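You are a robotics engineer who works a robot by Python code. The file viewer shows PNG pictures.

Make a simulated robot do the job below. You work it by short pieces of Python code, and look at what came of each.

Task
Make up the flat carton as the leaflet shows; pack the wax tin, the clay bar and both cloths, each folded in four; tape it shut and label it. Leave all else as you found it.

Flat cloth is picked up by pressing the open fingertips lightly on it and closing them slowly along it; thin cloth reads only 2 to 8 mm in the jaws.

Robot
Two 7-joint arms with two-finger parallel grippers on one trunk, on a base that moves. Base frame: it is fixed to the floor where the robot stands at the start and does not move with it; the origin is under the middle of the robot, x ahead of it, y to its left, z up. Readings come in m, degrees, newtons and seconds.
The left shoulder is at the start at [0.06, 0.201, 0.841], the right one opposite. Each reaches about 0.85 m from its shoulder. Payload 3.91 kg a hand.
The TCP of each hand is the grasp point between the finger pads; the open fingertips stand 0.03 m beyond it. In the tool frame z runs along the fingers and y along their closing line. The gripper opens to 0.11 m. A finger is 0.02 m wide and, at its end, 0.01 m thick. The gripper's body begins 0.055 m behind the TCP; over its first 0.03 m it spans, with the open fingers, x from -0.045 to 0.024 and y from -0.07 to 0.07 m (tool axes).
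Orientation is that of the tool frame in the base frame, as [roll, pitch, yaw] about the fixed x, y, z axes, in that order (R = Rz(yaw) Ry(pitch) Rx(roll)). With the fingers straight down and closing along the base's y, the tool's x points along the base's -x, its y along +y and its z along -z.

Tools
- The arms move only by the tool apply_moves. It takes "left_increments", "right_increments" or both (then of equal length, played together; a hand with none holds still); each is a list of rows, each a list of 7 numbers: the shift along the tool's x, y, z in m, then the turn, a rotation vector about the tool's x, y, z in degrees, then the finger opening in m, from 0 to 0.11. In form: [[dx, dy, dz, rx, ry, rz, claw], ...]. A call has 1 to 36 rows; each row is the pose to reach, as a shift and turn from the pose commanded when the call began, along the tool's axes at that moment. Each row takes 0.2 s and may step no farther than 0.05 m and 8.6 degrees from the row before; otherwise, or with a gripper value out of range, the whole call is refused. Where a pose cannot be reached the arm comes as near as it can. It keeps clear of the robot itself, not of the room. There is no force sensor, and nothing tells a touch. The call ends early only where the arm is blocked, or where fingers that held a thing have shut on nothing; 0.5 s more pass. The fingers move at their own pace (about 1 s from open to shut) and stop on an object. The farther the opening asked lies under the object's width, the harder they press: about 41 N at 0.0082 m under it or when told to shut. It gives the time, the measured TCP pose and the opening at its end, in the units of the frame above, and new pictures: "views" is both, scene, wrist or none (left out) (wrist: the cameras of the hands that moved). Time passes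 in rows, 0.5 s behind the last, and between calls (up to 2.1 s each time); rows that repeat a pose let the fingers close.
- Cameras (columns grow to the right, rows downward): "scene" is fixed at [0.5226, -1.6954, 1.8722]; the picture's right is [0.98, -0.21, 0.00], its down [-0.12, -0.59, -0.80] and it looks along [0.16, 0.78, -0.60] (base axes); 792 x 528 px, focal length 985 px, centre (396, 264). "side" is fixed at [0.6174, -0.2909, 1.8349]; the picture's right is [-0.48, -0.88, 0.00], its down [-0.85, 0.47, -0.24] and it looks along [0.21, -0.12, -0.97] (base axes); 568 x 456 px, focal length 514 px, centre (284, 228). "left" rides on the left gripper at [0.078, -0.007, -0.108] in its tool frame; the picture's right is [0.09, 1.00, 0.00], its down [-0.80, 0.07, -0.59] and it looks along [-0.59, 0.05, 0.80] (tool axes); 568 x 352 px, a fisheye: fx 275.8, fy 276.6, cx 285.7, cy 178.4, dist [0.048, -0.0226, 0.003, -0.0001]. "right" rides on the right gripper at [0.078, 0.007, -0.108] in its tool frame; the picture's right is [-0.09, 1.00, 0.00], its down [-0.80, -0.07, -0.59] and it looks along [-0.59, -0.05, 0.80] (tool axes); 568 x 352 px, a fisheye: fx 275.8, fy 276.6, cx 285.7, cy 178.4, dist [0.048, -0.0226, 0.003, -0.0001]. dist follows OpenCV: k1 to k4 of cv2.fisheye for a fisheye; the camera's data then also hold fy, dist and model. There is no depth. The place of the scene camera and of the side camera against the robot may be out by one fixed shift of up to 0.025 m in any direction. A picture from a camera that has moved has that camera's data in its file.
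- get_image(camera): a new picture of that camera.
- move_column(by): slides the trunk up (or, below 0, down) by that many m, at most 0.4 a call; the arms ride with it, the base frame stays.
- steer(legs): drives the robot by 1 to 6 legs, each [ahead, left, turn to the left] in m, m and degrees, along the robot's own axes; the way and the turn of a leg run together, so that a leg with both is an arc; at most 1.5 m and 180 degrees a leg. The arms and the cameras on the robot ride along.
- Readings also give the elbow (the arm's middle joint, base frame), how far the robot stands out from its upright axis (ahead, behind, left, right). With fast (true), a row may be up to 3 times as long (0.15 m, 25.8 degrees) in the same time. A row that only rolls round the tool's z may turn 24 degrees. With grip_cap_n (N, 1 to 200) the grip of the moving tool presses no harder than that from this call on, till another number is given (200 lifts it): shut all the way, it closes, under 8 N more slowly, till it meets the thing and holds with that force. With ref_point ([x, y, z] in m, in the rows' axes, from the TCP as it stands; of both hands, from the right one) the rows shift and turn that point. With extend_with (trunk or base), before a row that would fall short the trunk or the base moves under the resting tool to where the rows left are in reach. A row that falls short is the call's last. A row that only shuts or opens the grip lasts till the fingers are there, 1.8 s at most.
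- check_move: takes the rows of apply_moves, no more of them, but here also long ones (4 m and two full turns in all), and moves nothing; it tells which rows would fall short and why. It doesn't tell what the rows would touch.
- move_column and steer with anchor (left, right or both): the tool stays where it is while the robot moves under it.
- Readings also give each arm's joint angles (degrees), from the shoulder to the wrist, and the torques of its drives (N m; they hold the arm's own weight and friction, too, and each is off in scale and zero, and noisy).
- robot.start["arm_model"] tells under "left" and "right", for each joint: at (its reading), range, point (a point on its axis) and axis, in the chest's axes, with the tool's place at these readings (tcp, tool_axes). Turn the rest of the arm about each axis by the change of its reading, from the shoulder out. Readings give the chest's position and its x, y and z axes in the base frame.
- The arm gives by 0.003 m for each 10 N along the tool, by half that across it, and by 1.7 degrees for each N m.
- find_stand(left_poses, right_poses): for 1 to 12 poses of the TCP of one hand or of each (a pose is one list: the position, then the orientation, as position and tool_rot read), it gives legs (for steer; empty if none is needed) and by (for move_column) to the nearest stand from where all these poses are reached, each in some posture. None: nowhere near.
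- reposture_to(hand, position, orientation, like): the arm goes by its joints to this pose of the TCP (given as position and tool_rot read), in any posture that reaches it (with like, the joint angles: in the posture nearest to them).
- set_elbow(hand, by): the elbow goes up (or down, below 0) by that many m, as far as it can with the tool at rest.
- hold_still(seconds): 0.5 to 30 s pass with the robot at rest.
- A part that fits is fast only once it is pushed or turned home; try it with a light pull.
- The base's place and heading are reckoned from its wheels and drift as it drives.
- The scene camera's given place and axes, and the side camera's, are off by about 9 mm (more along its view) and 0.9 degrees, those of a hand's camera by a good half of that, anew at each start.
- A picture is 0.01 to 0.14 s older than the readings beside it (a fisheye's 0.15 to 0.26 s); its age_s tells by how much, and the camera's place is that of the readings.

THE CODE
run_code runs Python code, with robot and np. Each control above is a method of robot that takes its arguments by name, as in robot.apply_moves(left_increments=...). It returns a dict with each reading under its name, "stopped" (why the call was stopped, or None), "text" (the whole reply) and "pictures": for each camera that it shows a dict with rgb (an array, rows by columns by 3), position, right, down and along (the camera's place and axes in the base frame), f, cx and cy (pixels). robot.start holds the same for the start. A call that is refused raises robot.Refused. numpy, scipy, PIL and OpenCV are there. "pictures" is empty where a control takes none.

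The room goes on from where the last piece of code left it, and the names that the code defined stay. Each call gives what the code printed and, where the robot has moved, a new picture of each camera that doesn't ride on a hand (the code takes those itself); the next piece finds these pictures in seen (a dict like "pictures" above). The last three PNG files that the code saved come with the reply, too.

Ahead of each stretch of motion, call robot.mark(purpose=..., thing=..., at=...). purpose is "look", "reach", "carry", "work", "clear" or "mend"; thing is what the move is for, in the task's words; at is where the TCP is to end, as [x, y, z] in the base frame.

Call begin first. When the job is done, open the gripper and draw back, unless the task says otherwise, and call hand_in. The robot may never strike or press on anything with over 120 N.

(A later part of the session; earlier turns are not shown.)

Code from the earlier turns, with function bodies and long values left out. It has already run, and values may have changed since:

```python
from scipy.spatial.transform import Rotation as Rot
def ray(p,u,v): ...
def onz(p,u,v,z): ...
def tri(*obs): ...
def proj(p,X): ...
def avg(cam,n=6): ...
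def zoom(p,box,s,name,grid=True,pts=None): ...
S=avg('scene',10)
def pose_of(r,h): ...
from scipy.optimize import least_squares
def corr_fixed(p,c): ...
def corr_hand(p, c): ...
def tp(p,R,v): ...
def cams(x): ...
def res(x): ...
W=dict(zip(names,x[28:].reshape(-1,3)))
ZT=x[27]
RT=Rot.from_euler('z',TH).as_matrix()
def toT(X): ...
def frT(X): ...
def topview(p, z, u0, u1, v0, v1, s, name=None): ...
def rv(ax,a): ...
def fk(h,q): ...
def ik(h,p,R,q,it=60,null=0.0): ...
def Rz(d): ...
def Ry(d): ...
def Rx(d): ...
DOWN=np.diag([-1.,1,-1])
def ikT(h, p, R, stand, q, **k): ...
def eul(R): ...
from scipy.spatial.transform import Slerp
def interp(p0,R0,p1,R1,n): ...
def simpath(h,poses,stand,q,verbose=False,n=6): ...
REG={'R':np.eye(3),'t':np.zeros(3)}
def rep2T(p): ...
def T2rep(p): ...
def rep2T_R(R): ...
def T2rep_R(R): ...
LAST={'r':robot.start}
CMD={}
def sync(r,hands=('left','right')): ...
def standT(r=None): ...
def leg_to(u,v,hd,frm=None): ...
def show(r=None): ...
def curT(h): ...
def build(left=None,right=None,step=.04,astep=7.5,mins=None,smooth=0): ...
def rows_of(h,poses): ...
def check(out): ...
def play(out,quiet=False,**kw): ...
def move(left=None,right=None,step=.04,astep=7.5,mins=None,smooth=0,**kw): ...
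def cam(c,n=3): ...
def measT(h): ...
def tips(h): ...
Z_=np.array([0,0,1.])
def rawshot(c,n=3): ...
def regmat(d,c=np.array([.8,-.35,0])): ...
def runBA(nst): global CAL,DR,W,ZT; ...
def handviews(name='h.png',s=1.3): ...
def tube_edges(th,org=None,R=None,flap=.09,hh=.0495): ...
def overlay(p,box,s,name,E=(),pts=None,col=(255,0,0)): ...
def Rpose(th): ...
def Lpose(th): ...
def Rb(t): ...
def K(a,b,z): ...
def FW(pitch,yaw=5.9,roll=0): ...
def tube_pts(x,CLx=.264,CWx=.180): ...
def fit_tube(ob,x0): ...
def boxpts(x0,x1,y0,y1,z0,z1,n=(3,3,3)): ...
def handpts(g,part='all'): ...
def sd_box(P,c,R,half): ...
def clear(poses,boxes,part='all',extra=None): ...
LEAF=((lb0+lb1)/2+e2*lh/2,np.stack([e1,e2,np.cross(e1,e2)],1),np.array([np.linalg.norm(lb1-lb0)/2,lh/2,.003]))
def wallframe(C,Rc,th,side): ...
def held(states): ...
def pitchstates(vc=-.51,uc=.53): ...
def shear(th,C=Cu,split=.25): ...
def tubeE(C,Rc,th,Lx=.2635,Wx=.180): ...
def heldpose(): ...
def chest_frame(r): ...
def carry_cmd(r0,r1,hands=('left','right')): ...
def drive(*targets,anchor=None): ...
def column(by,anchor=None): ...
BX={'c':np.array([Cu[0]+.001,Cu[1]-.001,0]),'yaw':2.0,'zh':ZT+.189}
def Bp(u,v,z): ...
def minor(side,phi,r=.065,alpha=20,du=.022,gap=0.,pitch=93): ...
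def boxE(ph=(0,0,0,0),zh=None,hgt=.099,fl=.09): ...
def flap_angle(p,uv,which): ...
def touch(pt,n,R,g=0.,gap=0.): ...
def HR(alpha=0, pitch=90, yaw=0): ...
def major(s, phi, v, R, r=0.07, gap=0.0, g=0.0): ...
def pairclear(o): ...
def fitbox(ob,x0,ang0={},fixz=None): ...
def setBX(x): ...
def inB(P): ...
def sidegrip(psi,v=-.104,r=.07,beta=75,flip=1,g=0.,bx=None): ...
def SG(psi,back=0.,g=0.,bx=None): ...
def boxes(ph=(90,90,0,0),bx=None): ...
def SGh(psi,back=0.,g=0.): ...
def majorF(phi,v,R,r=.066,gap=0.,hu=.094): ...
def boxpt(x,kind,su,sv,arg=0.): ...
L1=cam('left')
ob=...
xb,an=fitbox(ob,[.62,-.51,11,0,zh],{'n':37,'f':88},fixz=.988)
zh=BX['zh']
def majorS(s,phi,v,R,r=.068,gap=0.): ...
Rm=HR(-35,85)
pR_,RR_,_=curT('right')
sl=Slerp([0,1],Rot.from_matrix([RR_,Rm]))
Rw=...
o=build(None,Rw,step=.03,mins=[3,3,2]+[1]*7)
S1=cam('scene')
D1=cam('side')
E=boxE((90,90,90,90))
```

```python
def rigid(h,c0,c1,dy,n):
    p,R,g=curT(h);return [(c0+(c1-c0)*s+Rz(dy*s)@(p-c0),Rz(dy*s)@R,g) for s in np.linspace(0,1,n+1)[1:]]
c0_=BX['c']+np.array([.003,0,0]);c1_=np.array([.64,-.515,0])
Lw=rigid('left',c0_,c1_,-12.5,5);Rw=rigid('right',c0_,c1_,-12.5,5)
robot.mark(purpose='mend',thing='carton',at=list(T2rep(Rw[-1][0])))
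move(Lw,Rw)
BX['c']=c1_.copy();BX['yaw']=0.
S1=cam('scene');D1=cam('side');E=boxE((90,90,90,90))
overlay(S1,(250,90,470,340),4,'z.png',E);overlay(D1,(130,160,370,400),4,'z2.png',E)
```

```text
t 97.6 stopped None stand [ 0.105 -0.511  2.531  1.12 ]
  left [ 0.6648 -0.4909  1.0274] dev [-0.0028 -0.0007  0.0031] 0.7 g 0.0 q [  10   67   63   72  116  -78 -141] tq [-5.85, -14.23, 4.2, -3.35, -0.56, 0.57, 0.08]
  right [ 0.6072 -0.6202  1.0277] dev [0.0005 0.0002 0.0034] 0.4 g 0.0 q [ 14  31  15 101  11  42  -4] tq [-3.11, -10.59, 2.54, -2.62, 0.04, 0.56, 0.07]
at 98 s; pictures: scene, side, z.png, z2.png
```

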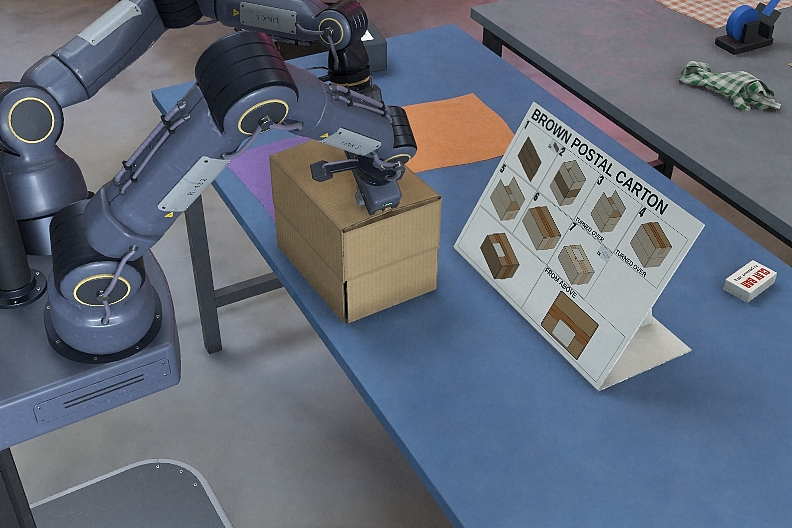

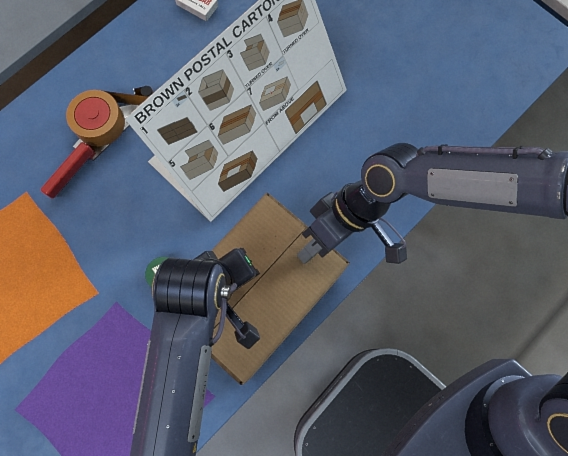

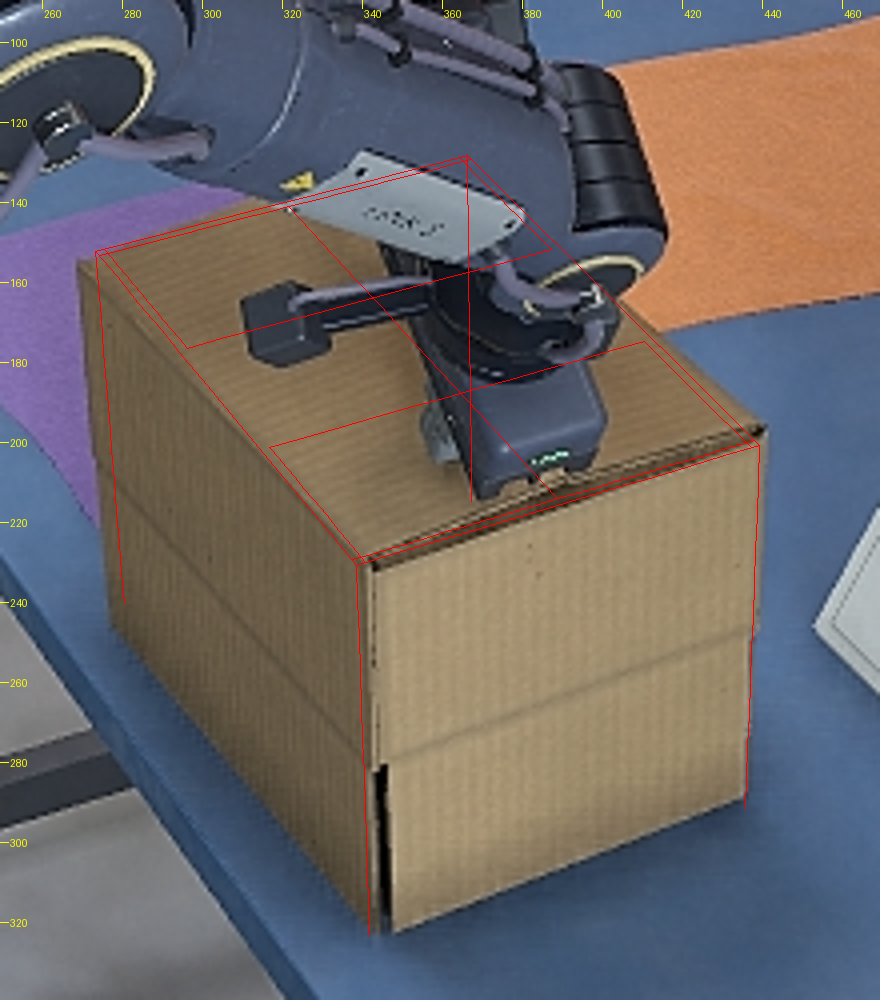

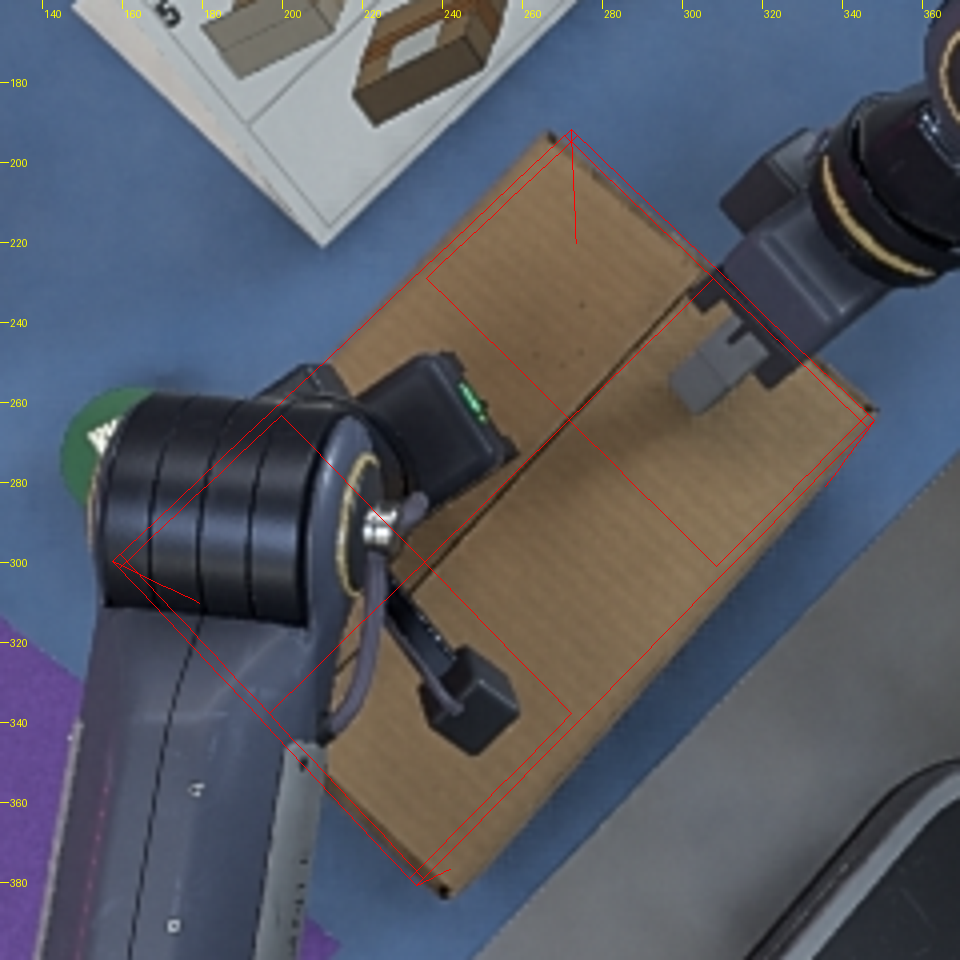

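```python
BX['c']=np.array([.639,-.514,0]);BX['yaw']=2.8
def arc_off(h,s,phis):
    p,R,g=curT(h);tip=p+R[:,2]*.03;hp=Bp(s*.0915,0,BX['zh']+.004);Y=Rz(BX['yaw'])
    return [(hp+Y@Ry(s*(90-ph))@Y.T@(tip-hp)-R[:,2]*.03,R,g) for ph in phis]
Lw=arc_off('left',1,[78,66,54,42]);Rw=arc_off('right',-1,[78,66,54,42])
print([w[0] for w in Lw],[w[0] for w in Rw])
Lw+=[(Lw[-1][0]+Z_*.04,None,None),(np.array([.60,-.36,1.17]),Rz(3)@Ry(-15)@DOWN,.04)]
Rw+=[(Rw[-1][0]+Z_*.04,None,None),(np.array([.56,-.70,1.17]),Rz(40)@Rx(10)@Ry(-5)@DOWN,.04)]
robot.mark(purpose='clear',thing='carton',at=list(T2rep(Rw[-1][0])))
move(Lw,Rw)
S1=cam('scene');D1=cam('side');E=boxE((90,90,50,50))
overlay(S1,(250,90,470,340),4,'z.png',E);overlay(D1,(130,160,370,400),4,'z2.png',E)
```

```text
[array([ 0.6695, -0.4902,  1.0369]), array([ 0.674 , -0.4899,  1.0488]), array([ 0.6809, -0.4896,  1.0596]), array([ 0.6899, -0.4892,  1.0686])] [array([ 0.6039, -0.6205,  1.0363]), array([ 0.5986, -0.6208,  1.0473]), array([ 0.5911, -0.6211,  1.0571]), array([ 0.5817, -0.6216,  1.065 ])]
t 101.0 stopped None stand [ 0.105 -0.511  2.531  1.12 ]
  left [ 0.5991 -0.3597  1.1699] dev [-0.0009  0.0003 -0.0001] 0.4 g 0.0398 q [  24   37   71   90  120  -85 -129] tq [-4.85, -11.12, 4.17, -4.94, -0.28, 0.07, 0.11]
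  right [ 0.5601 -0.7003  1.1712] dev [ 0.0001 -0.0003  0.0012] 0.8 g 0.0398 q [  8  16  18  88 -13  81 -24] tq [-2.76, -11.2, 2.64, -6.24, 0.22, -0.03, -0.03]
at 101 s; pictures: scene, side, z.png, z2.png
```

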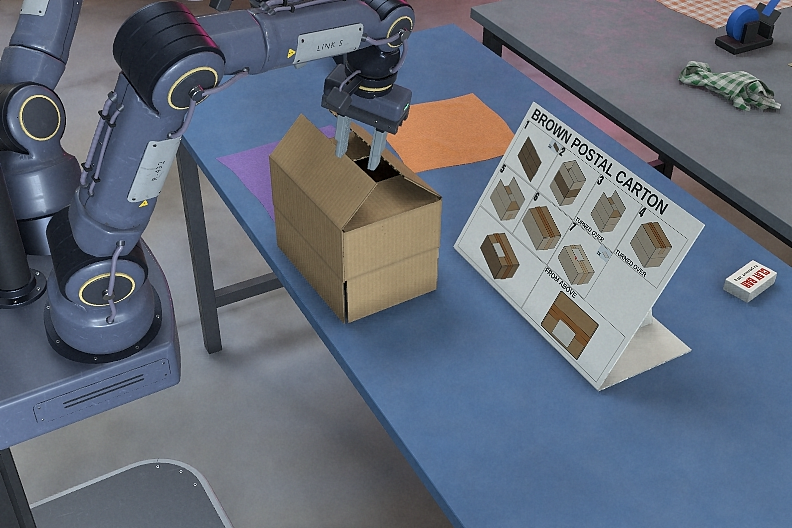

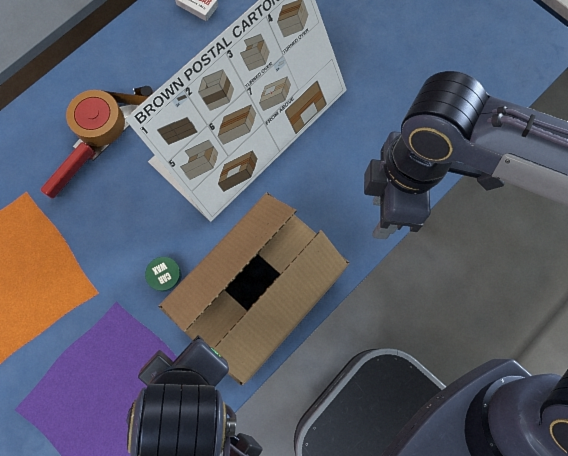

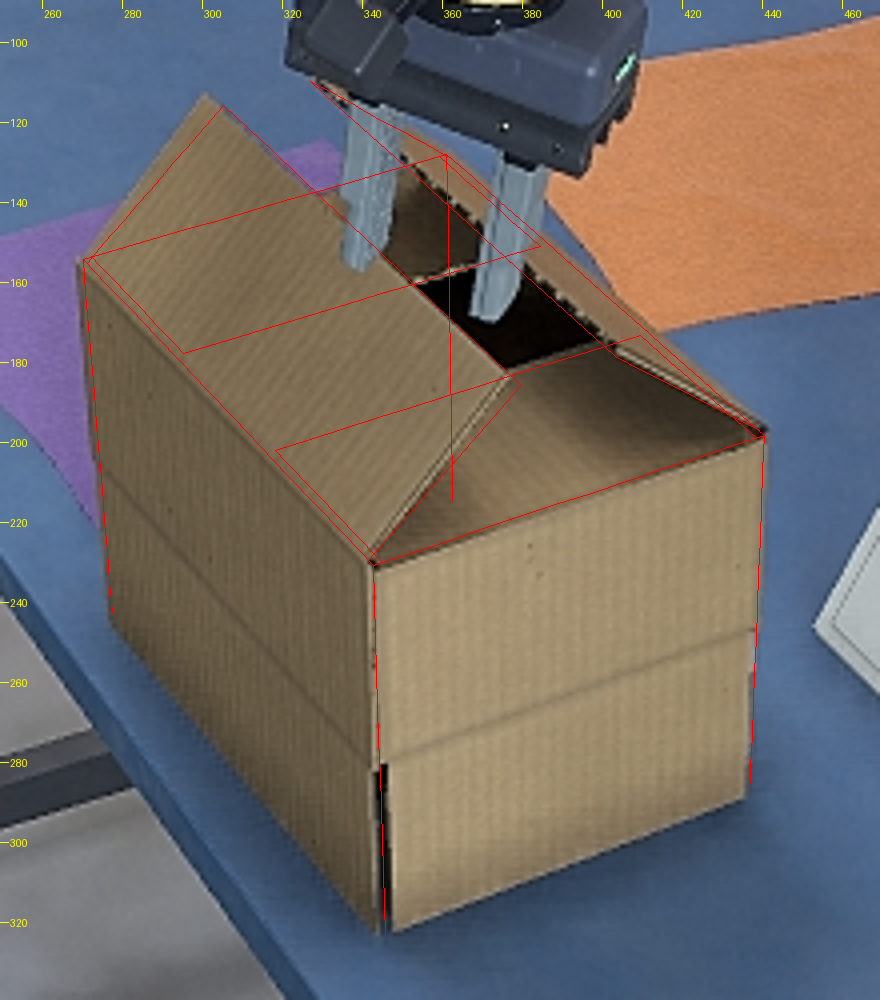

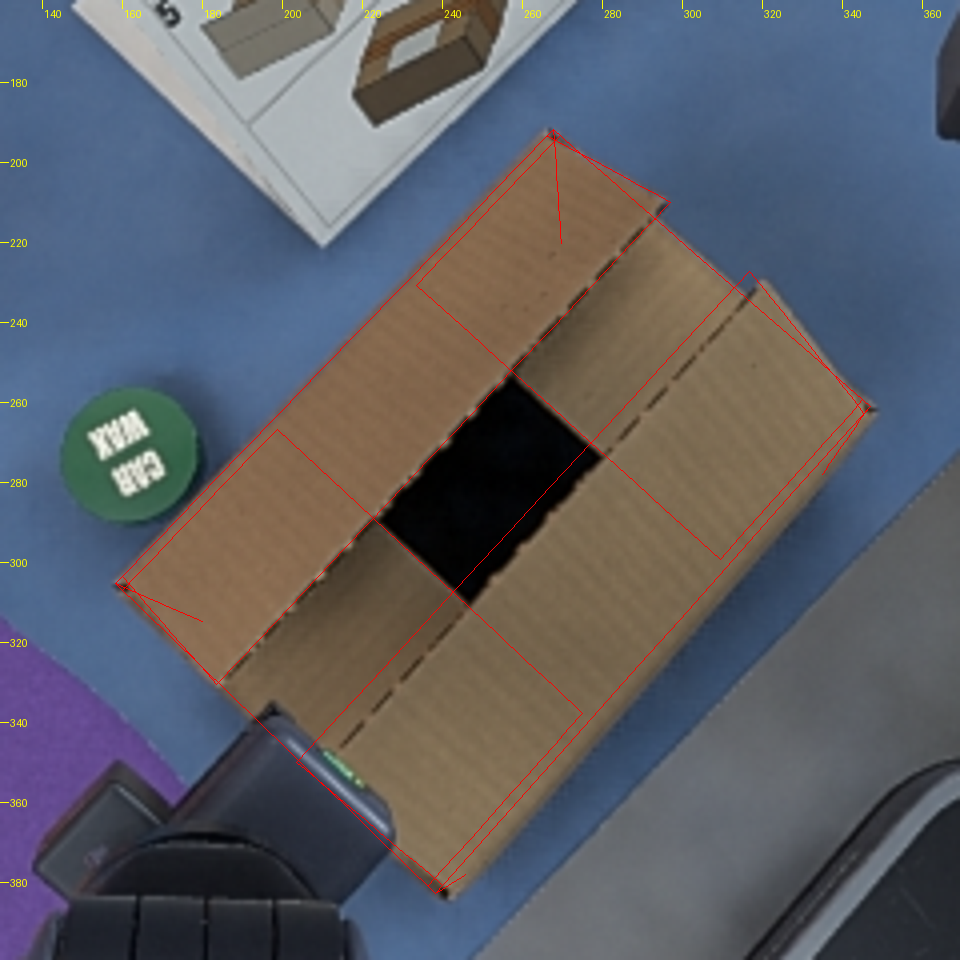

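```python
GD=Rz(9.3)@np.array([0,-1.,0]);GN=Rz(9.3)@np.array([1.,0,0])
G0=np.array([1.118,-.477,ZT])
gp=G0-GD*.032+Z_*.034;RGUN=Rz(9.3)@Rz(90)@DOWN
for stand in[(.41,-.12,15,1.12),(.43,-.12,15,1.12),(.40,-.13,30,1.12)]:
    print(stand);simpath('right',[([.98,-.3,1.12],Rz(70)@DOWN),(gp+Z_*.15,RGUN),(gp,RGUN)],stand,LAST['r']['right_joint angles'],True)
zoom(S1,(0,200,260,528),3.5,'z.png')
print(onz(S1,180,352,.97),onz(S1,181,384,.89),onz(S1,10,450,.88))
```

```text
(0.41, -0.12, 15, 1.12)
right [ 0.98 -0.3   1.12] err 0.0000 mar 38 [ 13.  26.  11.  78. -26.  77. -52.] elb [ 0.69 -0.39  1.4 ]
right [ 1.113 -0.445  0.983] err 0.0000 mar 35 [  29.   57.   12.   37.  -29.   79. -104.] elb [ 0.81 -0.42  1.25]
right [ 1.113 -0.445  0.833] err 0.0000 mar 34 [  33.   71.   11.   36.  -31.   66. -103.] elb [ 0.83 -0.42  1.17]
(0.43, -0.12, 15, 1.12)
right [ 0.98 -0.3   1.12] err 0.0000 mar 40 [ 14.  22.  12.  83. -25.  75. -51.] elb [ 0.69 -0.4   1.4 ]
right [ 1.113 -0.445  0.983] err 0.0000 mar 40 [  31.   52.   12.   47.  -29.   75. -102.] elb [ 0.81 -0.43  1.27]
right [ 1.113 -0.445  0.833] err 0.0000 mar 44 [  35.   66.   11.   46.  -32.   61. -101.] elb [ 0.84 -0.44  1.19]
(0.4, -0.13, 30, 1.12)
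right [ 0.98 -0.3   1.12] err 0.0000 mar 42 [ 27.  14.   5.  86. -21.  73. -57.] elb [ 0.69 -0.37  1.42]
right [ 1.113 -0.445  0.983] err 0.0000 mar 43 [  46.   46.    6.   49.  -20.   72. -108.] elb [ 0.82 -0.4   1.28]
right [ 1.113 -0.445  0.833] err 0.0000 mar 46 [  50.   60.    8.   48.  -24.   59. -106.] elb [ 0.85 -0.41  1.2 ]
[ 0.2501 -0.7787  0.97  ] [ 0.2488 -0.7551  0.89  ] [ 0.0108 -0.7591  0.88  ]
at 101 s; pictures: z.png
```

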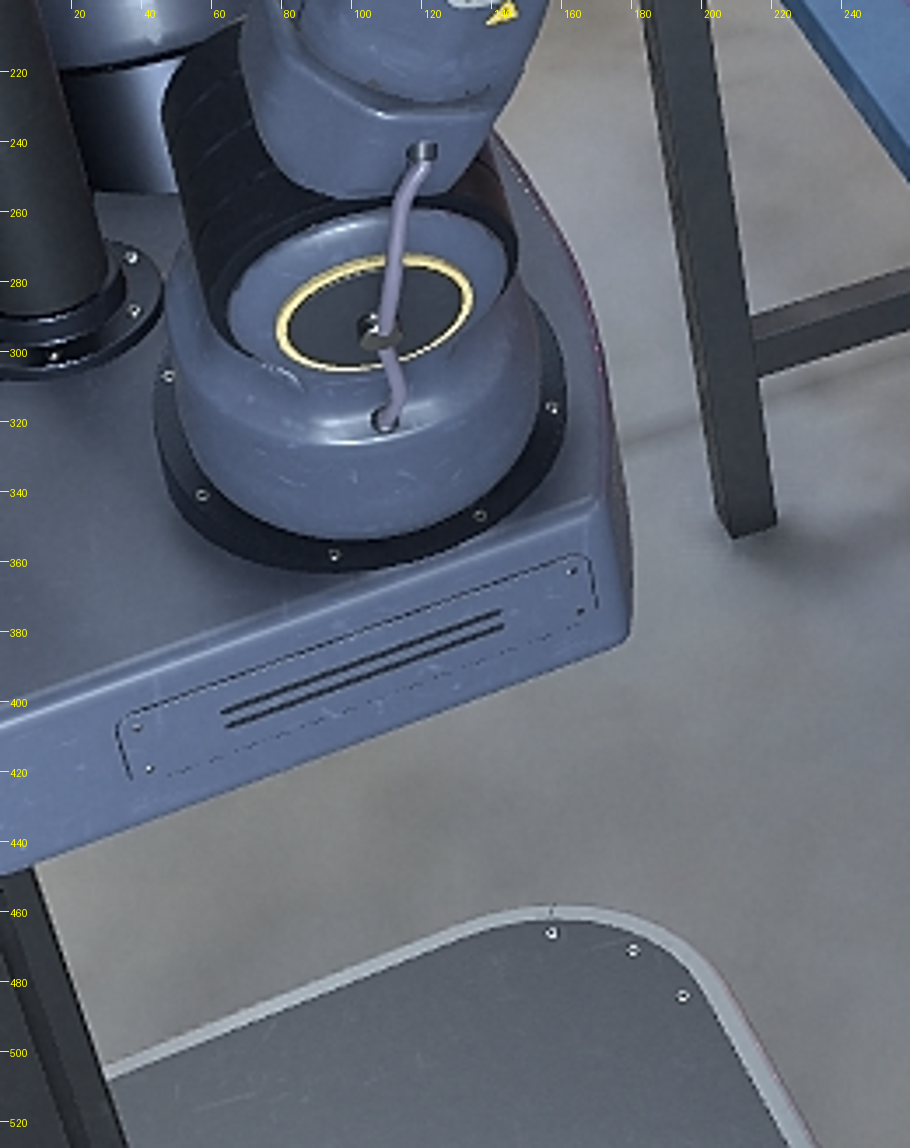

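```python
robot.mark(purpose='reach',thing='tape gun',at=list(T2rep(gp)))
drive((.16,-.15,18),(.42,-.09,20))
S1=cam('scene');D1=cam('side');R1=cam('right');L1=cam('left')
KP=np.array([toT(W[n]) for n in['purp_nearR','purp_farR','purp_farL','purp_nearL','or_nearR','or_nearL','tin']]+[[1.1468,-.3203,.80],[1.1728,-.0518,.80]])
overlay(R1,(0,0,568,352),2,'z.png',pts=KP);overlay(L1,(0,0,568,352),2,'z2.png',pts=KP)
```

```text
t 105.2 stopped None stand [ 0.42  -0.106 18.731  1.12 ]
  left [0.8478 0.1783 1.1694] dev [-0.006   0.0013 -0.0006] 0.4 g 0.0398 q [  24   37   71   90  120  -85 -129] tq [-4.94, -11.97, 4.48, -4.68, -0.2, 0.05, 0.14]
  right [ 0.906  -0.1599  1.1708] dev [-0.0046  0.0007  0.0008] 0.8 g 0.0398 q [  8  16  18  88 -13  81 -25] tq [-3.24, -11.43, 2.85, -6.46, 0.21, 0.13, 0.02]
at 105 s; pictures: scene, side, z.png, z2.png
```

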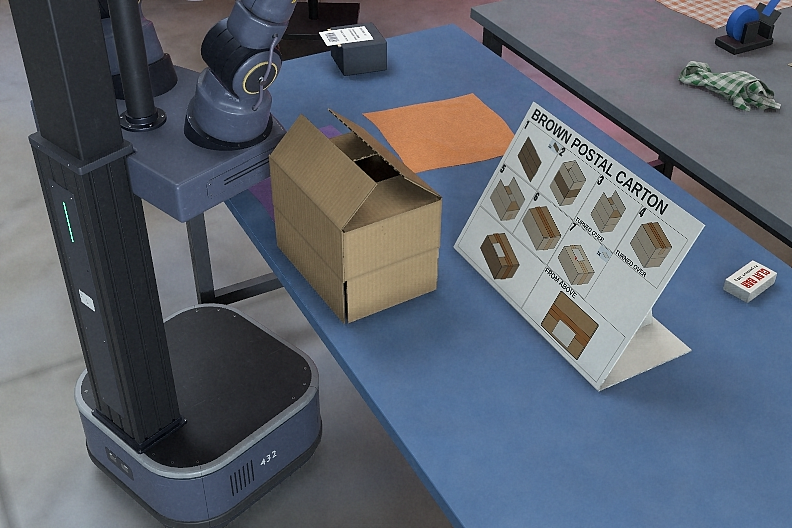

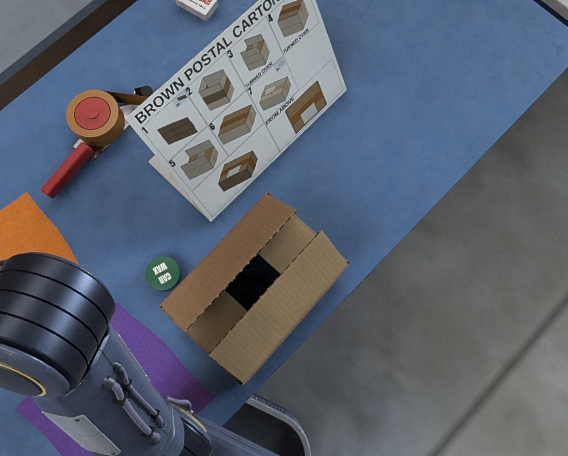

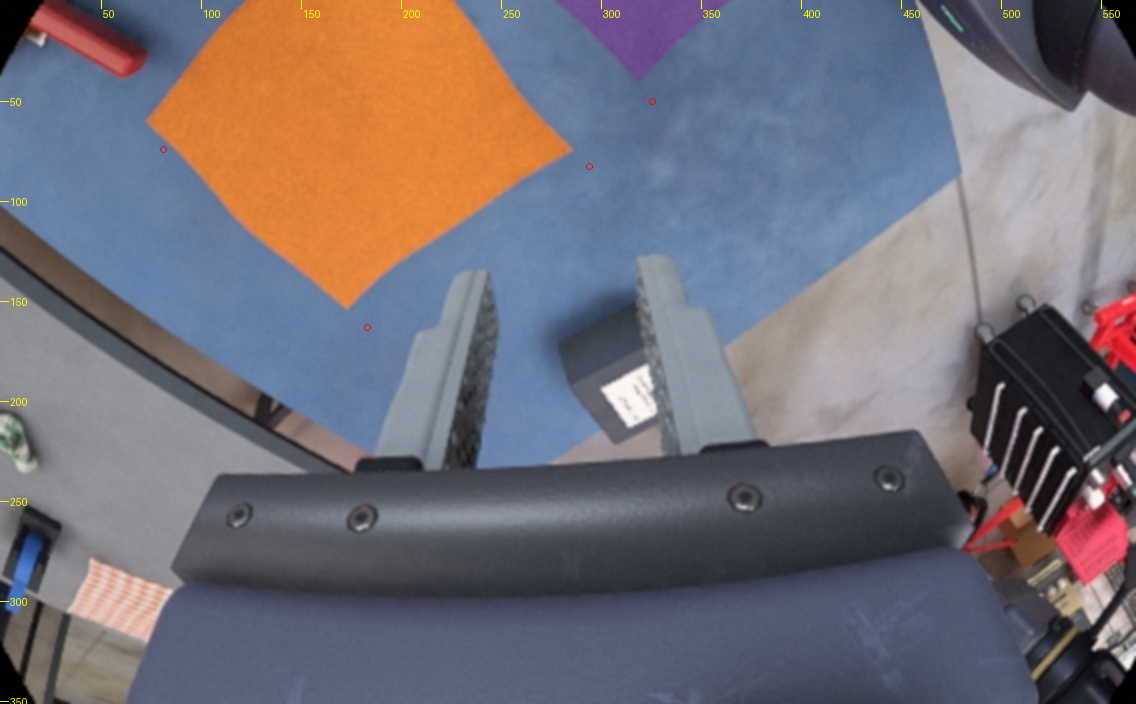

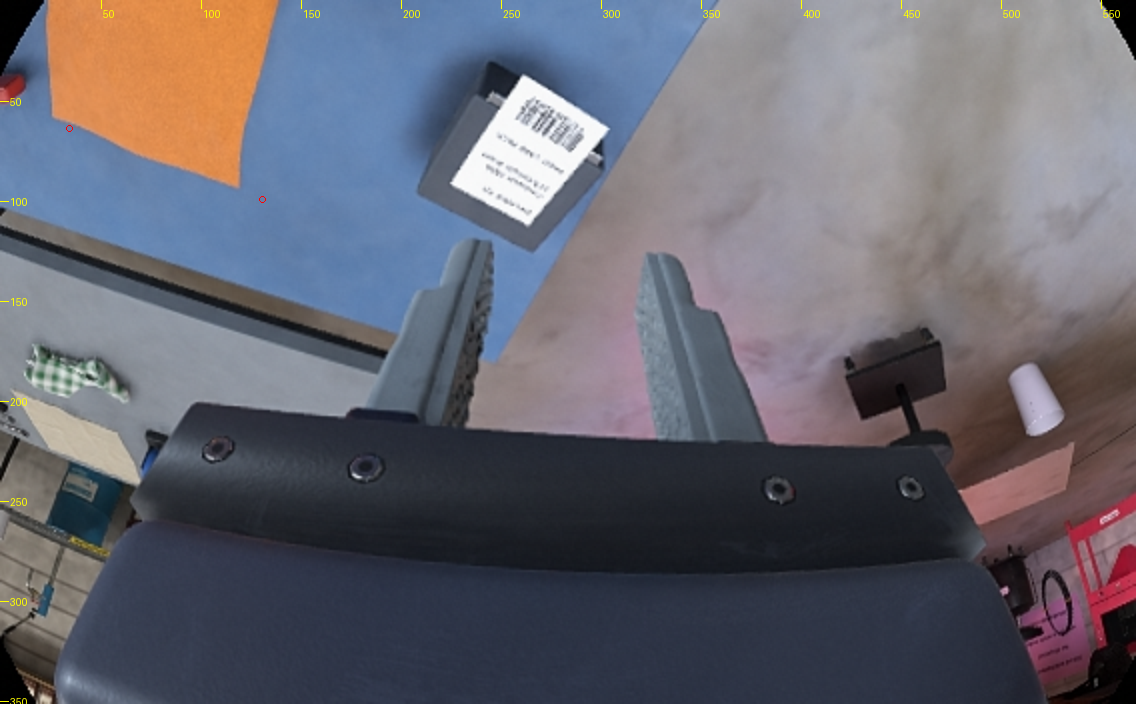

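```python
LM={n:toT(W[n]) for n in['purp_nearR','purp_farR','purp_farL','purp_nearL','or_nearR','or_nearL','tin']}
S0c=dict(S1);D0c=dict(D1)
LM['or_farR']=onz(D1,25.7,191.3,ZT+.002);LM['or_farL']=onz(S1,472.5,92.5,ZT+.002)
LM['tab_nearL']=onz(S1,151.3,91,ZT);LM['tab_farL']=onz(S1,453,23.5,ZT)
def movecam(p,R,t):
    q=dict(p);q['position']=R@p['position']+t
    for k in('right','down','along'): q[k]=R@p[k]
    return q
def register(ob,pts=(),apply=True):
    # ob: (hand cam in table frame, point, uv); pts: (fixed cam, robot point in table frame, uv)
    c=np.array(list(standT()[:2])+[0])+np.array([.5,0,0])
    def r_(d):
        R,t=regmat(d,c);r=[(proj(movecam(p,R,t),X)[0]-uv) for p,X,uv in ob]+[(proj(p,R@X+t)[0]-uv)*1.5 for p,X,uv in pts]
        return np.r_[np.concatenate(r),d[2]/.03]
    s=least_squares(r_,np.zeros(3),x_scale=.01);print('drift',s.x[:2],np.degrees(s.x[2]),s.fun.round(1))
    R,t=regmat(s.x,c)
    if apply:
        Rb=RT@R@RT.T;tb=frT(t);REG['t']=Rb@REG['t']+tb;REG['R']=Rb@REG['R']
    return R,t
def resync(hands=('left','right')):
    for h in hands:
        p,R=pose_of(LAST['r'],h);s=standT()
        CMD[h][0]=p-T2rep_R(Rz(s[2])@np.array([-.0008,.0003,.0008]))
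        d=Rot.from_matrix(R@CMD[h][1].T).as_rotvec();CMD[h][1]=Rot.from_rotvec([0,0,d[2]]).as_matrix()@CMD[h][1]
Rg,tg=register([(R1,LM['or_farR'],(72.5,60)),(R1,LM['or_farL'],(172.5,154)),(R1,LM['or_nearL'],(285.5,74)),(R1,LM['purp_farL'],(319,40)),(R1,LM['tab_nearL'],(480,87)),(L1,LM['or_farR'],(25.5,57)),(L1,LM['or_farL'],(118.5,92.5)),(L1,LM['tab_farL'],(249,180))])
L1=movecam(L1,Rg,tg);R1=movecam(R1,Rg,tg);resync();show()
Ldisp=L1
zoom(L1,(190,20,320,140),9,'z.png')
lab=[tri((L1,*a),(S,*b)) if False else tri((L1,*a),(S1,*b)) for a,b in[((261,37),(326.8,45.5)),((304.5,64),(318.3,31.3)),((225,91.5),(373.3,38.5)),((261.5,113),(364,25.3))]]
for l in lab: print(l)
```

```text
drift [0.0015 0.0236] 1.441945934512352 [-0.3 -0.7  0.7  0.4  1.1  0.2  0.3  1.3  1.6 -2.4 -0.6  0.4  0.   1.6 -2.3  1.7  0.8]
t 105.2 stopped None stand [ 0.422 -0.095 20.173  1.12 ]
  left [0.8422 0.1999 1.1694] dev [-0.0009  0.      0.0008] 0.4 g 0.0398 q [  24   37   71   90  120  -85 -129] tq [-4.94, -11.97, 4.48, -4.68, -0.2, 0.05, 0.14]
  right [ 0.9089 -0.1367  1.1708] dev [-0.0009  0.      0.0008] 0.8 g 0.0398 q [  8  16  18  88 -13  81 -25] tq [-3.24, -11.43, 2.85, -6.46, 0.21, 0.13, 0.02]
(array([0.9112, 0.1867, 0.8744]), [0.0002782887678820753, 0.0002782887678819013])
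(array([0.9226, 0.2611, 0.8775]), [0.0003654717778682931, 0.0003654717778681085])
(array([1.0232, 0.1683, 0.8754]), [0.0006981570053776247, 0.0006981570053772783])
(array([1.0347, 0.2386, 0.8795]), [0.0004563593593176704, 0.0004563593593176095])
at 105 s; pictures: z.png
```

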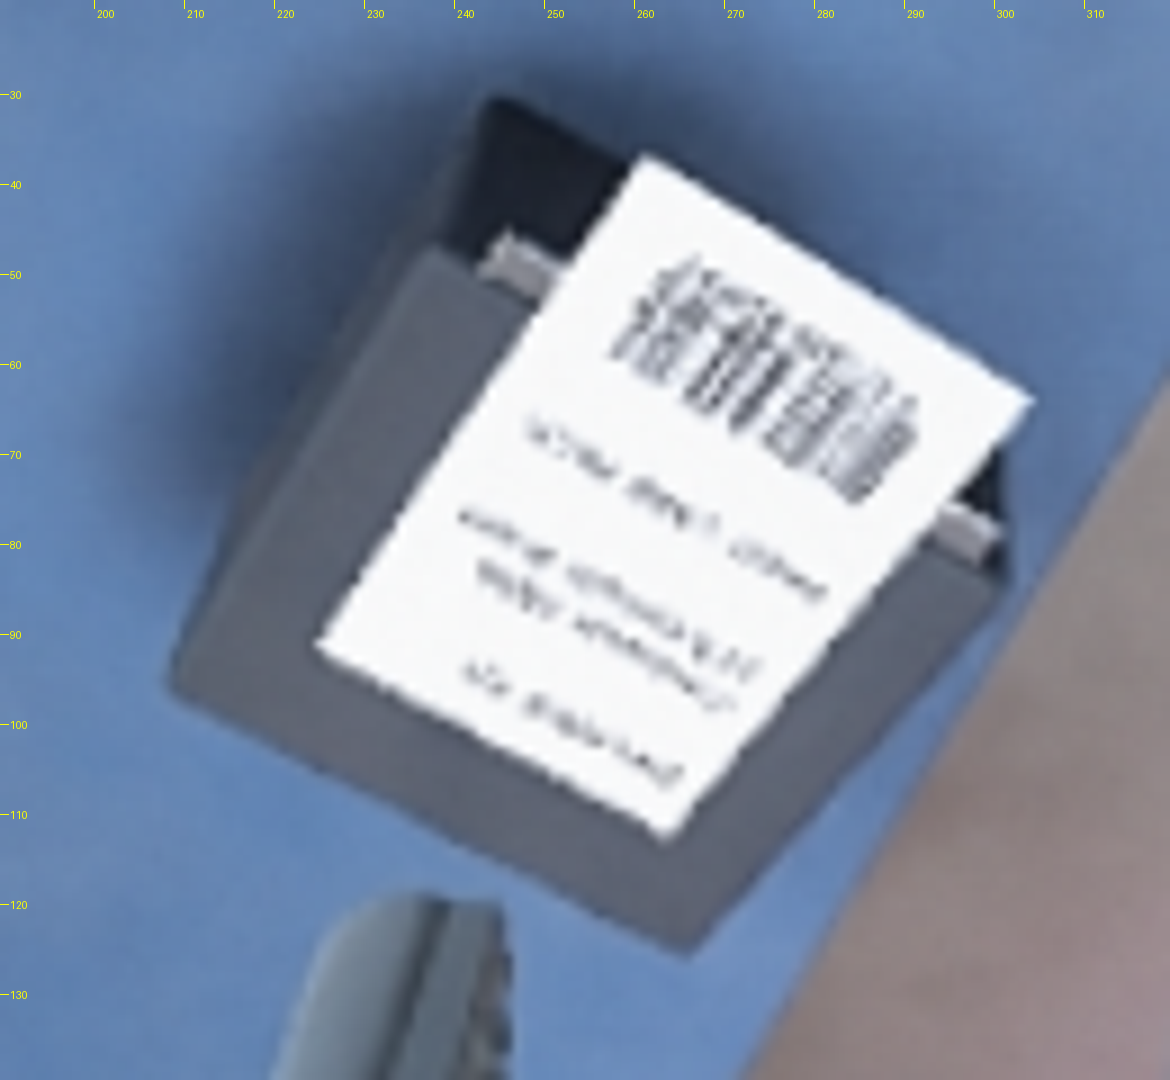

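```python
Rw=[(np.array([1.07,-.36,1.06]),Rz(85)@Rx(0)@DOWN,.06),(gp+Z_*.085,RGUN,.06)]
o=build(None,Rw,smooth=1);check(o);print(clear(o['right'],[LEAF]))
play(o)
R1=cam('right',5);D1=cam('side',5)
hp_=np.array([G0+Z_*.04,G0-GD*.128+Z_*.04])
overlay(R1,(0,0,568,352),2.4,'z.png',pts=hp_)
```

```text
13 rows: every row is in reach
[0.328 0.295 0.265 0.238 0.215 0.191 0.169 0.15  0.135 0.125 0.126 0.116 0.114]
t 108.9 stopped None stand [ 0.422 -0.095 20.173  1.12 ]
  left [0.8417 0.1988 1.1699] dev [-0.0013 -0.0011  0.0013] 0.3 g 0.0398 q [  24   37   71   90  120  -85 -129] tq [-4.68, -11.24, 4.34, -4.85, -0.28, 0.07, 0.11]
  right [ 1.1092 -0.4449  0.9155] dev [-0.0036  0.0005 -0.0024] 1.0 g 0.0598 q [  41   55   11   48  -28   68 -106] tq [-4.82, -20.1, 2.16, -6.16, -0.06, 0.11, 0.05]
at 109 s; pictures: scene, side, z.png
```

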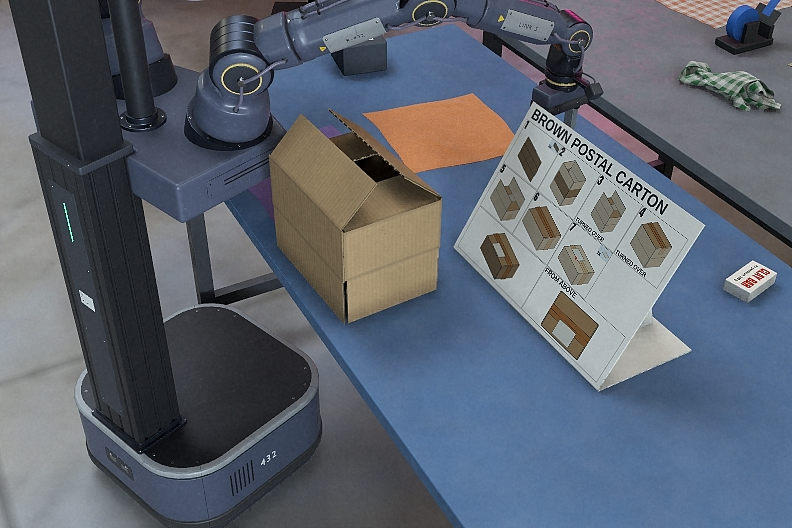

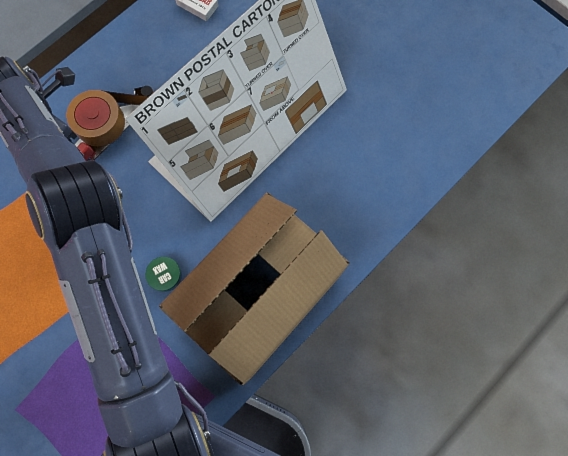

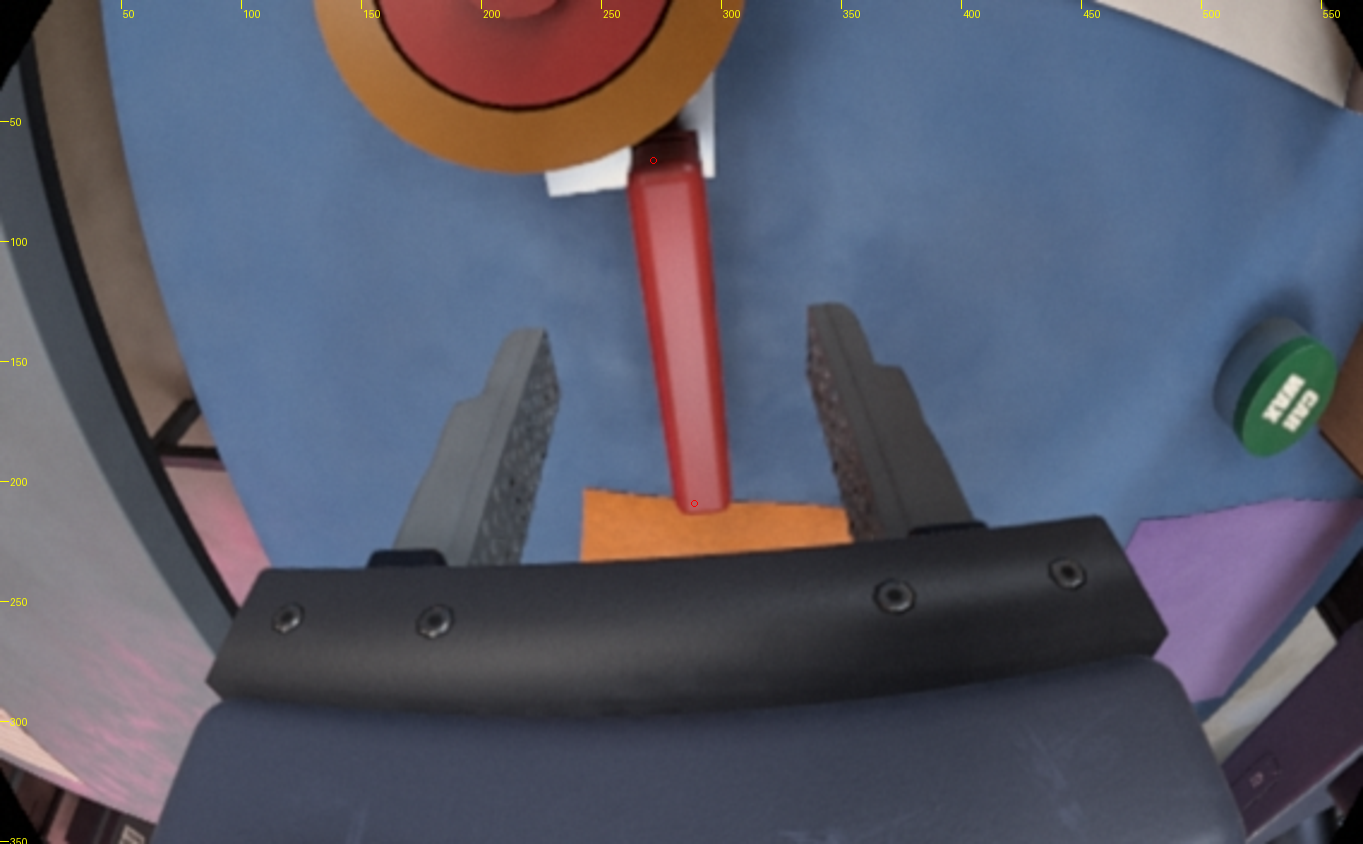

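```python
def resync(hands=('left','right')):
    for h in hands:
        p,R=pose_of(LAST['r'],h);s=standT()
        CMD[h][0]=p-T2rep_R(Rz(s[2])@np.array([-.0008,.0003,.0008]));CMD[h][1]=R
resync()
a,e1_=tri((R1,276.5,70),(D1,84.5,144));b,e2_=tri((R1,292,213),(D1,43,191));print(a,e1_,b,e2_)
for z in(.04,.045):
    print([onz(R1,*uv,ZT+z) for uv in[(261.5,73),(292.5,70),(281,211),(303.5,209)]])
print([onz(R1,*uv,ZT+.003) for uv in[(228.5,81),(297,73)]],tri((R1,228.5,81),(D1,72,146)),tri((R1,297,73),(D1,91.5,160)))
print(onz(R1,242,203,ZT+.002),LM['or_farR'])
```

```text
[ 1.1147 -0.4756  0.8405] [0.0004197482985101855, 0.0004197482985102214] [ 1.0938 -0.3508  0.8426] [0.0010422420141187646, 0.0010422420141188305]
[array([ 1.1247, -0.4722,  0.8389]), array([ 1.1044, -0.4754,  0.8389]), array([ 1.1043, -0.3482,  0.8389]), array([ 1.084 , -0.3517,  0.8389])]
[array([ 1.1245, -0.4736,  0.8439]), array([ 1.1047, -0.4768,  0.8439]), array([ 1.1046, -0.353 ,  0.8439]), array([ 1.0849, -0.3564,  0.8439])]
[array([ 1.1532, -0.4542,  0.8019]), array([ 1.0981, -0.4634,  0.8019])] (array([ 1.153 , -0.4544,  0.8018]), [0.00031841614383249205, 0.0003184161438323364]) (array([ 1.0982, -0.4636,  0.8025]), [8.590403478660035e-05, 8.590403478660556e-05])
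[ 1.1446 -0.3211  0.8009] [ 1.1418 -0.3208  0.8009]
at 109 s; pictures: none, as the robot has not moved
```

```python
G0=np.array([1.1146,-.4745,ZT]);gp=G0-GD*.028+Z_*.033
GUN_HOME=(gp.copy(),RGUN.copy())
move(None,[(gp+Z_*.03,RGUN,.05),(gp,RGUN,.045),(gp,RGUN,0.)],step=.025,mins=[1,2,1],grip_cap_n=200)
GUN_MEAS=measT('right')
robot.mark(purpose='carry',thing='tape gun',at=list(T2rep([1.05,-.3,1.15])))
move(None,[(gp+Z_*.06,RGUN,0)],step=.025)
R1=cam('right',3);zoom(R1,(0,0,568,352),2,'z.png')
```

```text
t 110.9 stopped None stand [ 0.422 -0.095 20.173  1.12 ]
  left [0.8417 0.1988 1.17  ] dev [-0.0009  0.      0.0009] 0.0 g 0.0398 q [  24   37   71   90  120  -85 -129] tq [-4.85, -11.38, 4.13, -4.78, -0.26, 0.08, 0.11]
  right [ 1.1095 -0.4463  0.8325] dev [-0.0006  0.0005  0.0006] 0.3 g 0.0218 q [  43   63   10   47  -29   60 -106] tq [-4.76, -21.21, 1.63, -5.8, -0.14, -0.02, 0.01]
t 112.0 stopped None stand [ 0.422 -0.095 20.173  1.12 ]
  left [0.8418 0.1985 1.17  ] dev [-0.0007 -0.0003  0.0009] 0.0 g 0.0398 q [  24   37   71   90  120  -85 -128] tq [-4.92, -11.05, 4.28, -5.01, -0.3, 0.07, 0.11]
  right [ 1.1088 -0.4462  0.8929] dev [-0.0012  0.0007  0.001 ] 0.6 g 0.0218 q [  42   56   11   49  -27   65 -106] tq [-5.52, -22.67, 2.57, -7.3, -0.24, -0.01, -0.02]
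at 112 s; pictures: scene, side, z.png
```

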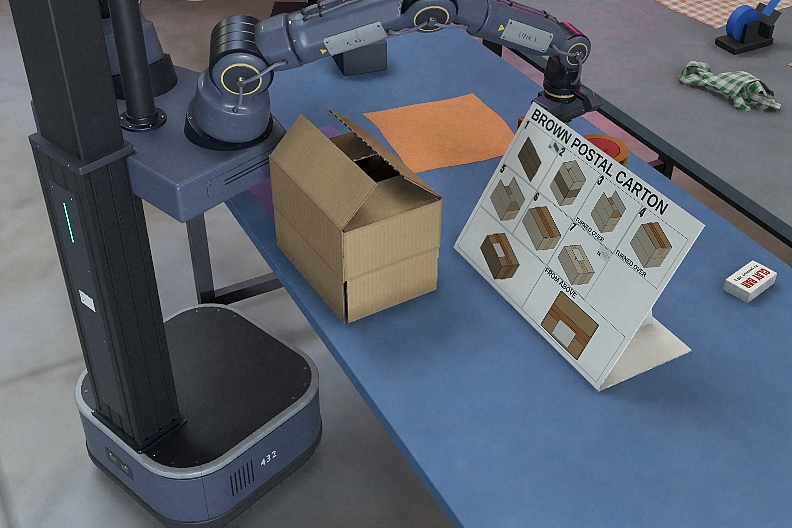

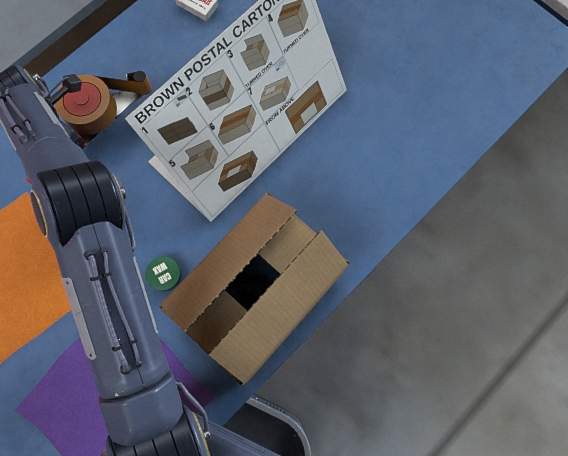

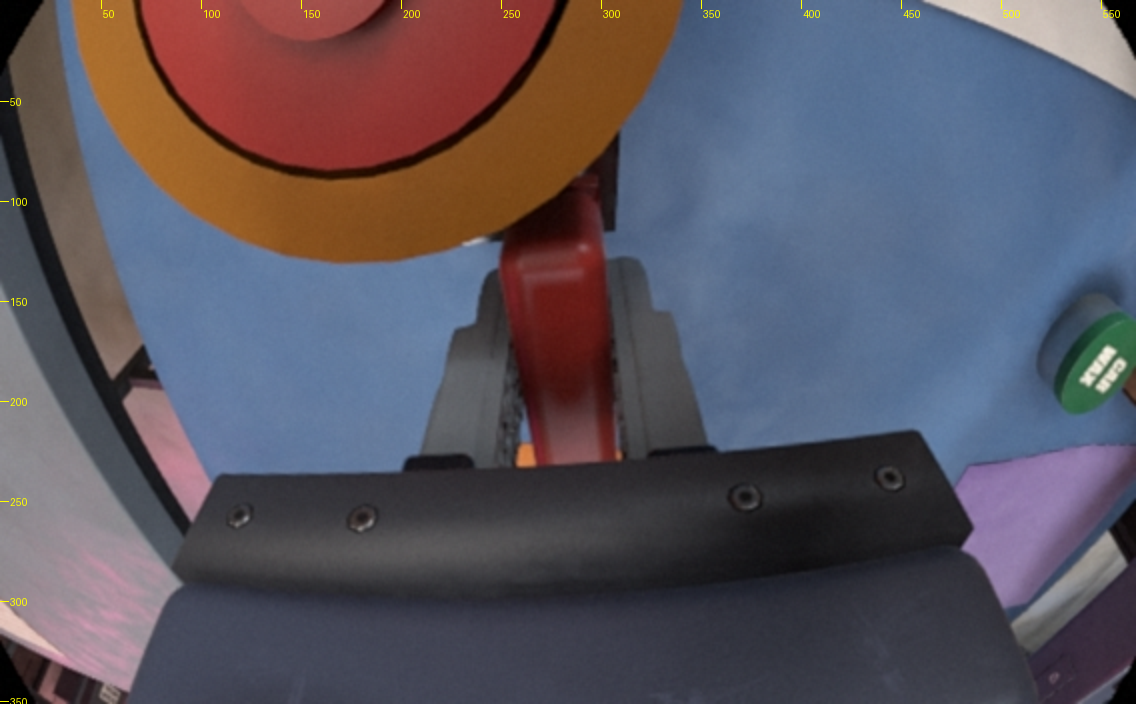

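```python
GUNPTS=np.vstack([boxpts(-.10,.03,-.012,.012,-.01,.022,(4,2,2)),np.array([[.088+.057*np.cos(a),-.028+.057*np.sin(a),z] for a in np.arange(0,6.28,.4) for z in(-.028,.033)]),np.array([[.195+.014*np.cos(a),.031+.014*np.sin(a),z] for a in np.arange(0,6.28,.785) for z in(-.028,.033)])])
Rw=[(np.array([1.10,-.36,1.02]),Rz(9)@Ry(-6)@Rz(90)@DOWN,0),(np.array([1.04,-.28,1.17]),Rz(14)@Ry(-20)@Rz(90)@DOWN,0),(np.array([.96,-.2,1.22]),Rz(20)@Ry(-35)@Rz(90)@DOWN,0)]
o=build(None,Rw,smooth=1);check(o);print(clear(o['right'],[LEAF],extra=GUNPTS))
def RG_(e,yaw=0.):
    c,s=np.cos(np.radians(e)),np.sin(np.radians(e))
    return Rz(yaw)@np.array([[0,0,1],[-c,s,0],[-s,-c,0]])
ROL=np.array([.195,.031,.004])
def gunpose(v,z,e,u=0.):
    R=RG_(e,BX['yaw']);return (Bp(u,v,z)-R@ROL,R,0.)
path=[gunpose(-.16,.94,120),gunpose(-.146,1.0,120),gunpose(-.13,1.008,45),gunpose(0,1.008,45),gunpose(.14,1.008,45),gunpose(.146,.94,45),gunpose(.146,.94,100)]
for stand in[(.0,-.36,3,1.12),(-.08,-.36,3,1.12),(-.05,-.45,3,1.12)]:
    print(stand);simpath('right',[w[:2] for w in path],stand,[0,30,0,110,0,-60,0],True)
```

```text
13 rows: every row is in reach
[0.166 0.149 0.133 0.122 0.114 0.113 0.116 0.122 0.133 0.145 0.157 0.174 0.193]
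(0.0, -0.36, 3, 1.12)
right [ 0.649 -0.798  1.093] err 0.0000 mar 60 [ 34.  38.  -3.  92. -48. -53.  46.] elb [ 0.25 -0.75  1.33]
right [ 0.648 -0.784  1.153] err 0.0000 mar 58 [ 32.  30.  -1.  94. -48. -46.  49.] elb [ 0.22 -0.73  1.36]
right [ 0.636 -0.528  1.168] err 0.0000 mar 40 [-15.  31. -15. 112.   2. -52. -59.] elb [ 0.24 -0.61  1.41]
right [ 0.629 -0.398  1.168] err 0.0000 mar 45 [-32.  41. -15. 107.  25. -56. -70.] elb [ 0.25 -0.52  1.4 ]
right [ 0.623 -0.259  1.168] err 0.0000 mar 60 [-47.  54. -15.  91.  47. -55. -81.] elb [ 0.25 -0.43  1.38]
right [ 0.622 -0.253  1.1  ] err 0.0000 mar 55 [-48.  63. -19.  91.  45. -59. -71.] elb [ 0.26 -0.39  1.34]
right [ 0.631 -0.433  1.127] err 0.0000 mar 42 [-24.  43. -13. 110.  17. -61. -10.] elb [ 0.28 -0.54  1.38]
(-0.08, -0.36, 3, 1.12)
right [ 0.649 -0.798  1.093] err 0.0000 mar 71 [ 31.  47.   0.  74. -49. -43.  50.] elb [ 0.21 -0.75  1.29]
right [ 0.648 -0.784  1.153] err 0.0000 mar 74 [ 29.  40.   2.  76. -50. -37.  52.] elb [ 0.19 -0.74  1.33]
right [ 0.636 -0.528  1.168] err 0.0000 mar 58 [-19.  42. -25.  94.   0. -43. -49.] elb [ 0.2  -0.56  1.38]
right [ 0.629 -0.398  1.168] err 0.0000 mar 63 [-35.  51. -27.  89.  24. -43. -61.] elb [ 0.2  -0.48  1.37]
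right [ 0.623 -0.259  1.168] err 0.0000 mar 55 [-47.  63. -28.  74.  50. -41. -78.] elb [ 0.19 -0.39  1.34]
right [ 0.622 -0.253  1.1  ] err 0.0000 mar 47 [-45.  71. -27.  74.  47. -46. -71.] elb [ 0.21 -0.37  1.3 ]
right [ 0.631 -0.433  1.127] err 0.0000 mar 60 [-20.  51. -13.  92.  15. -51.  -9.] elb [ 0.23 -0.53  1.35]
(-0.05, -0.45, 3, 1.12)
right [ 0.649 -0.798  1.093] err 0.0000 mar 61 [ 24.  42.   0.  91. -32. -48.  33.] elb [ 0.24 -0.81  1.33]
right [ 0.648 -0.784  1.153] err 0.0000 mar 60 [ 21.  35.   2.  92. -30. -41.  32.] elb [ 0.21 -0.8   1.36]
right [ 0.636 -0.528  1.168] err 0.0000 mar 54 [-30.  44. -23.  98.  17. -47. -60.] elb [ 0.22 -0.61  1.39]
right [ 0.629 -0.398  1.168] err 0.0000 mar 63 [-44.  55. -24.  87.  40. -46. -72.] elb [ 0.21 -0.52  1.37]
right [ 0.623 -0.259  1.168] err 0.0000 mar 48 [-51.  70. -22.  64.  64. -46. -94.] elb [ 0.21 -0.45  1.32]
right [ 0.622 -0.253  1.1  ] err 0.0000 mar 41 [-49.  77. -21.  63.  60. -49. -86.] elb [ 0.22 -0.43  1.28]
right [ 0.631 -0.433  1.127] err 0.0000 mar 61 [-32.  55. -14.  91.  30. -54. -16.] elb [ 0.25 -0.56  1.35]
at 112 s; pictures: scene, side
```

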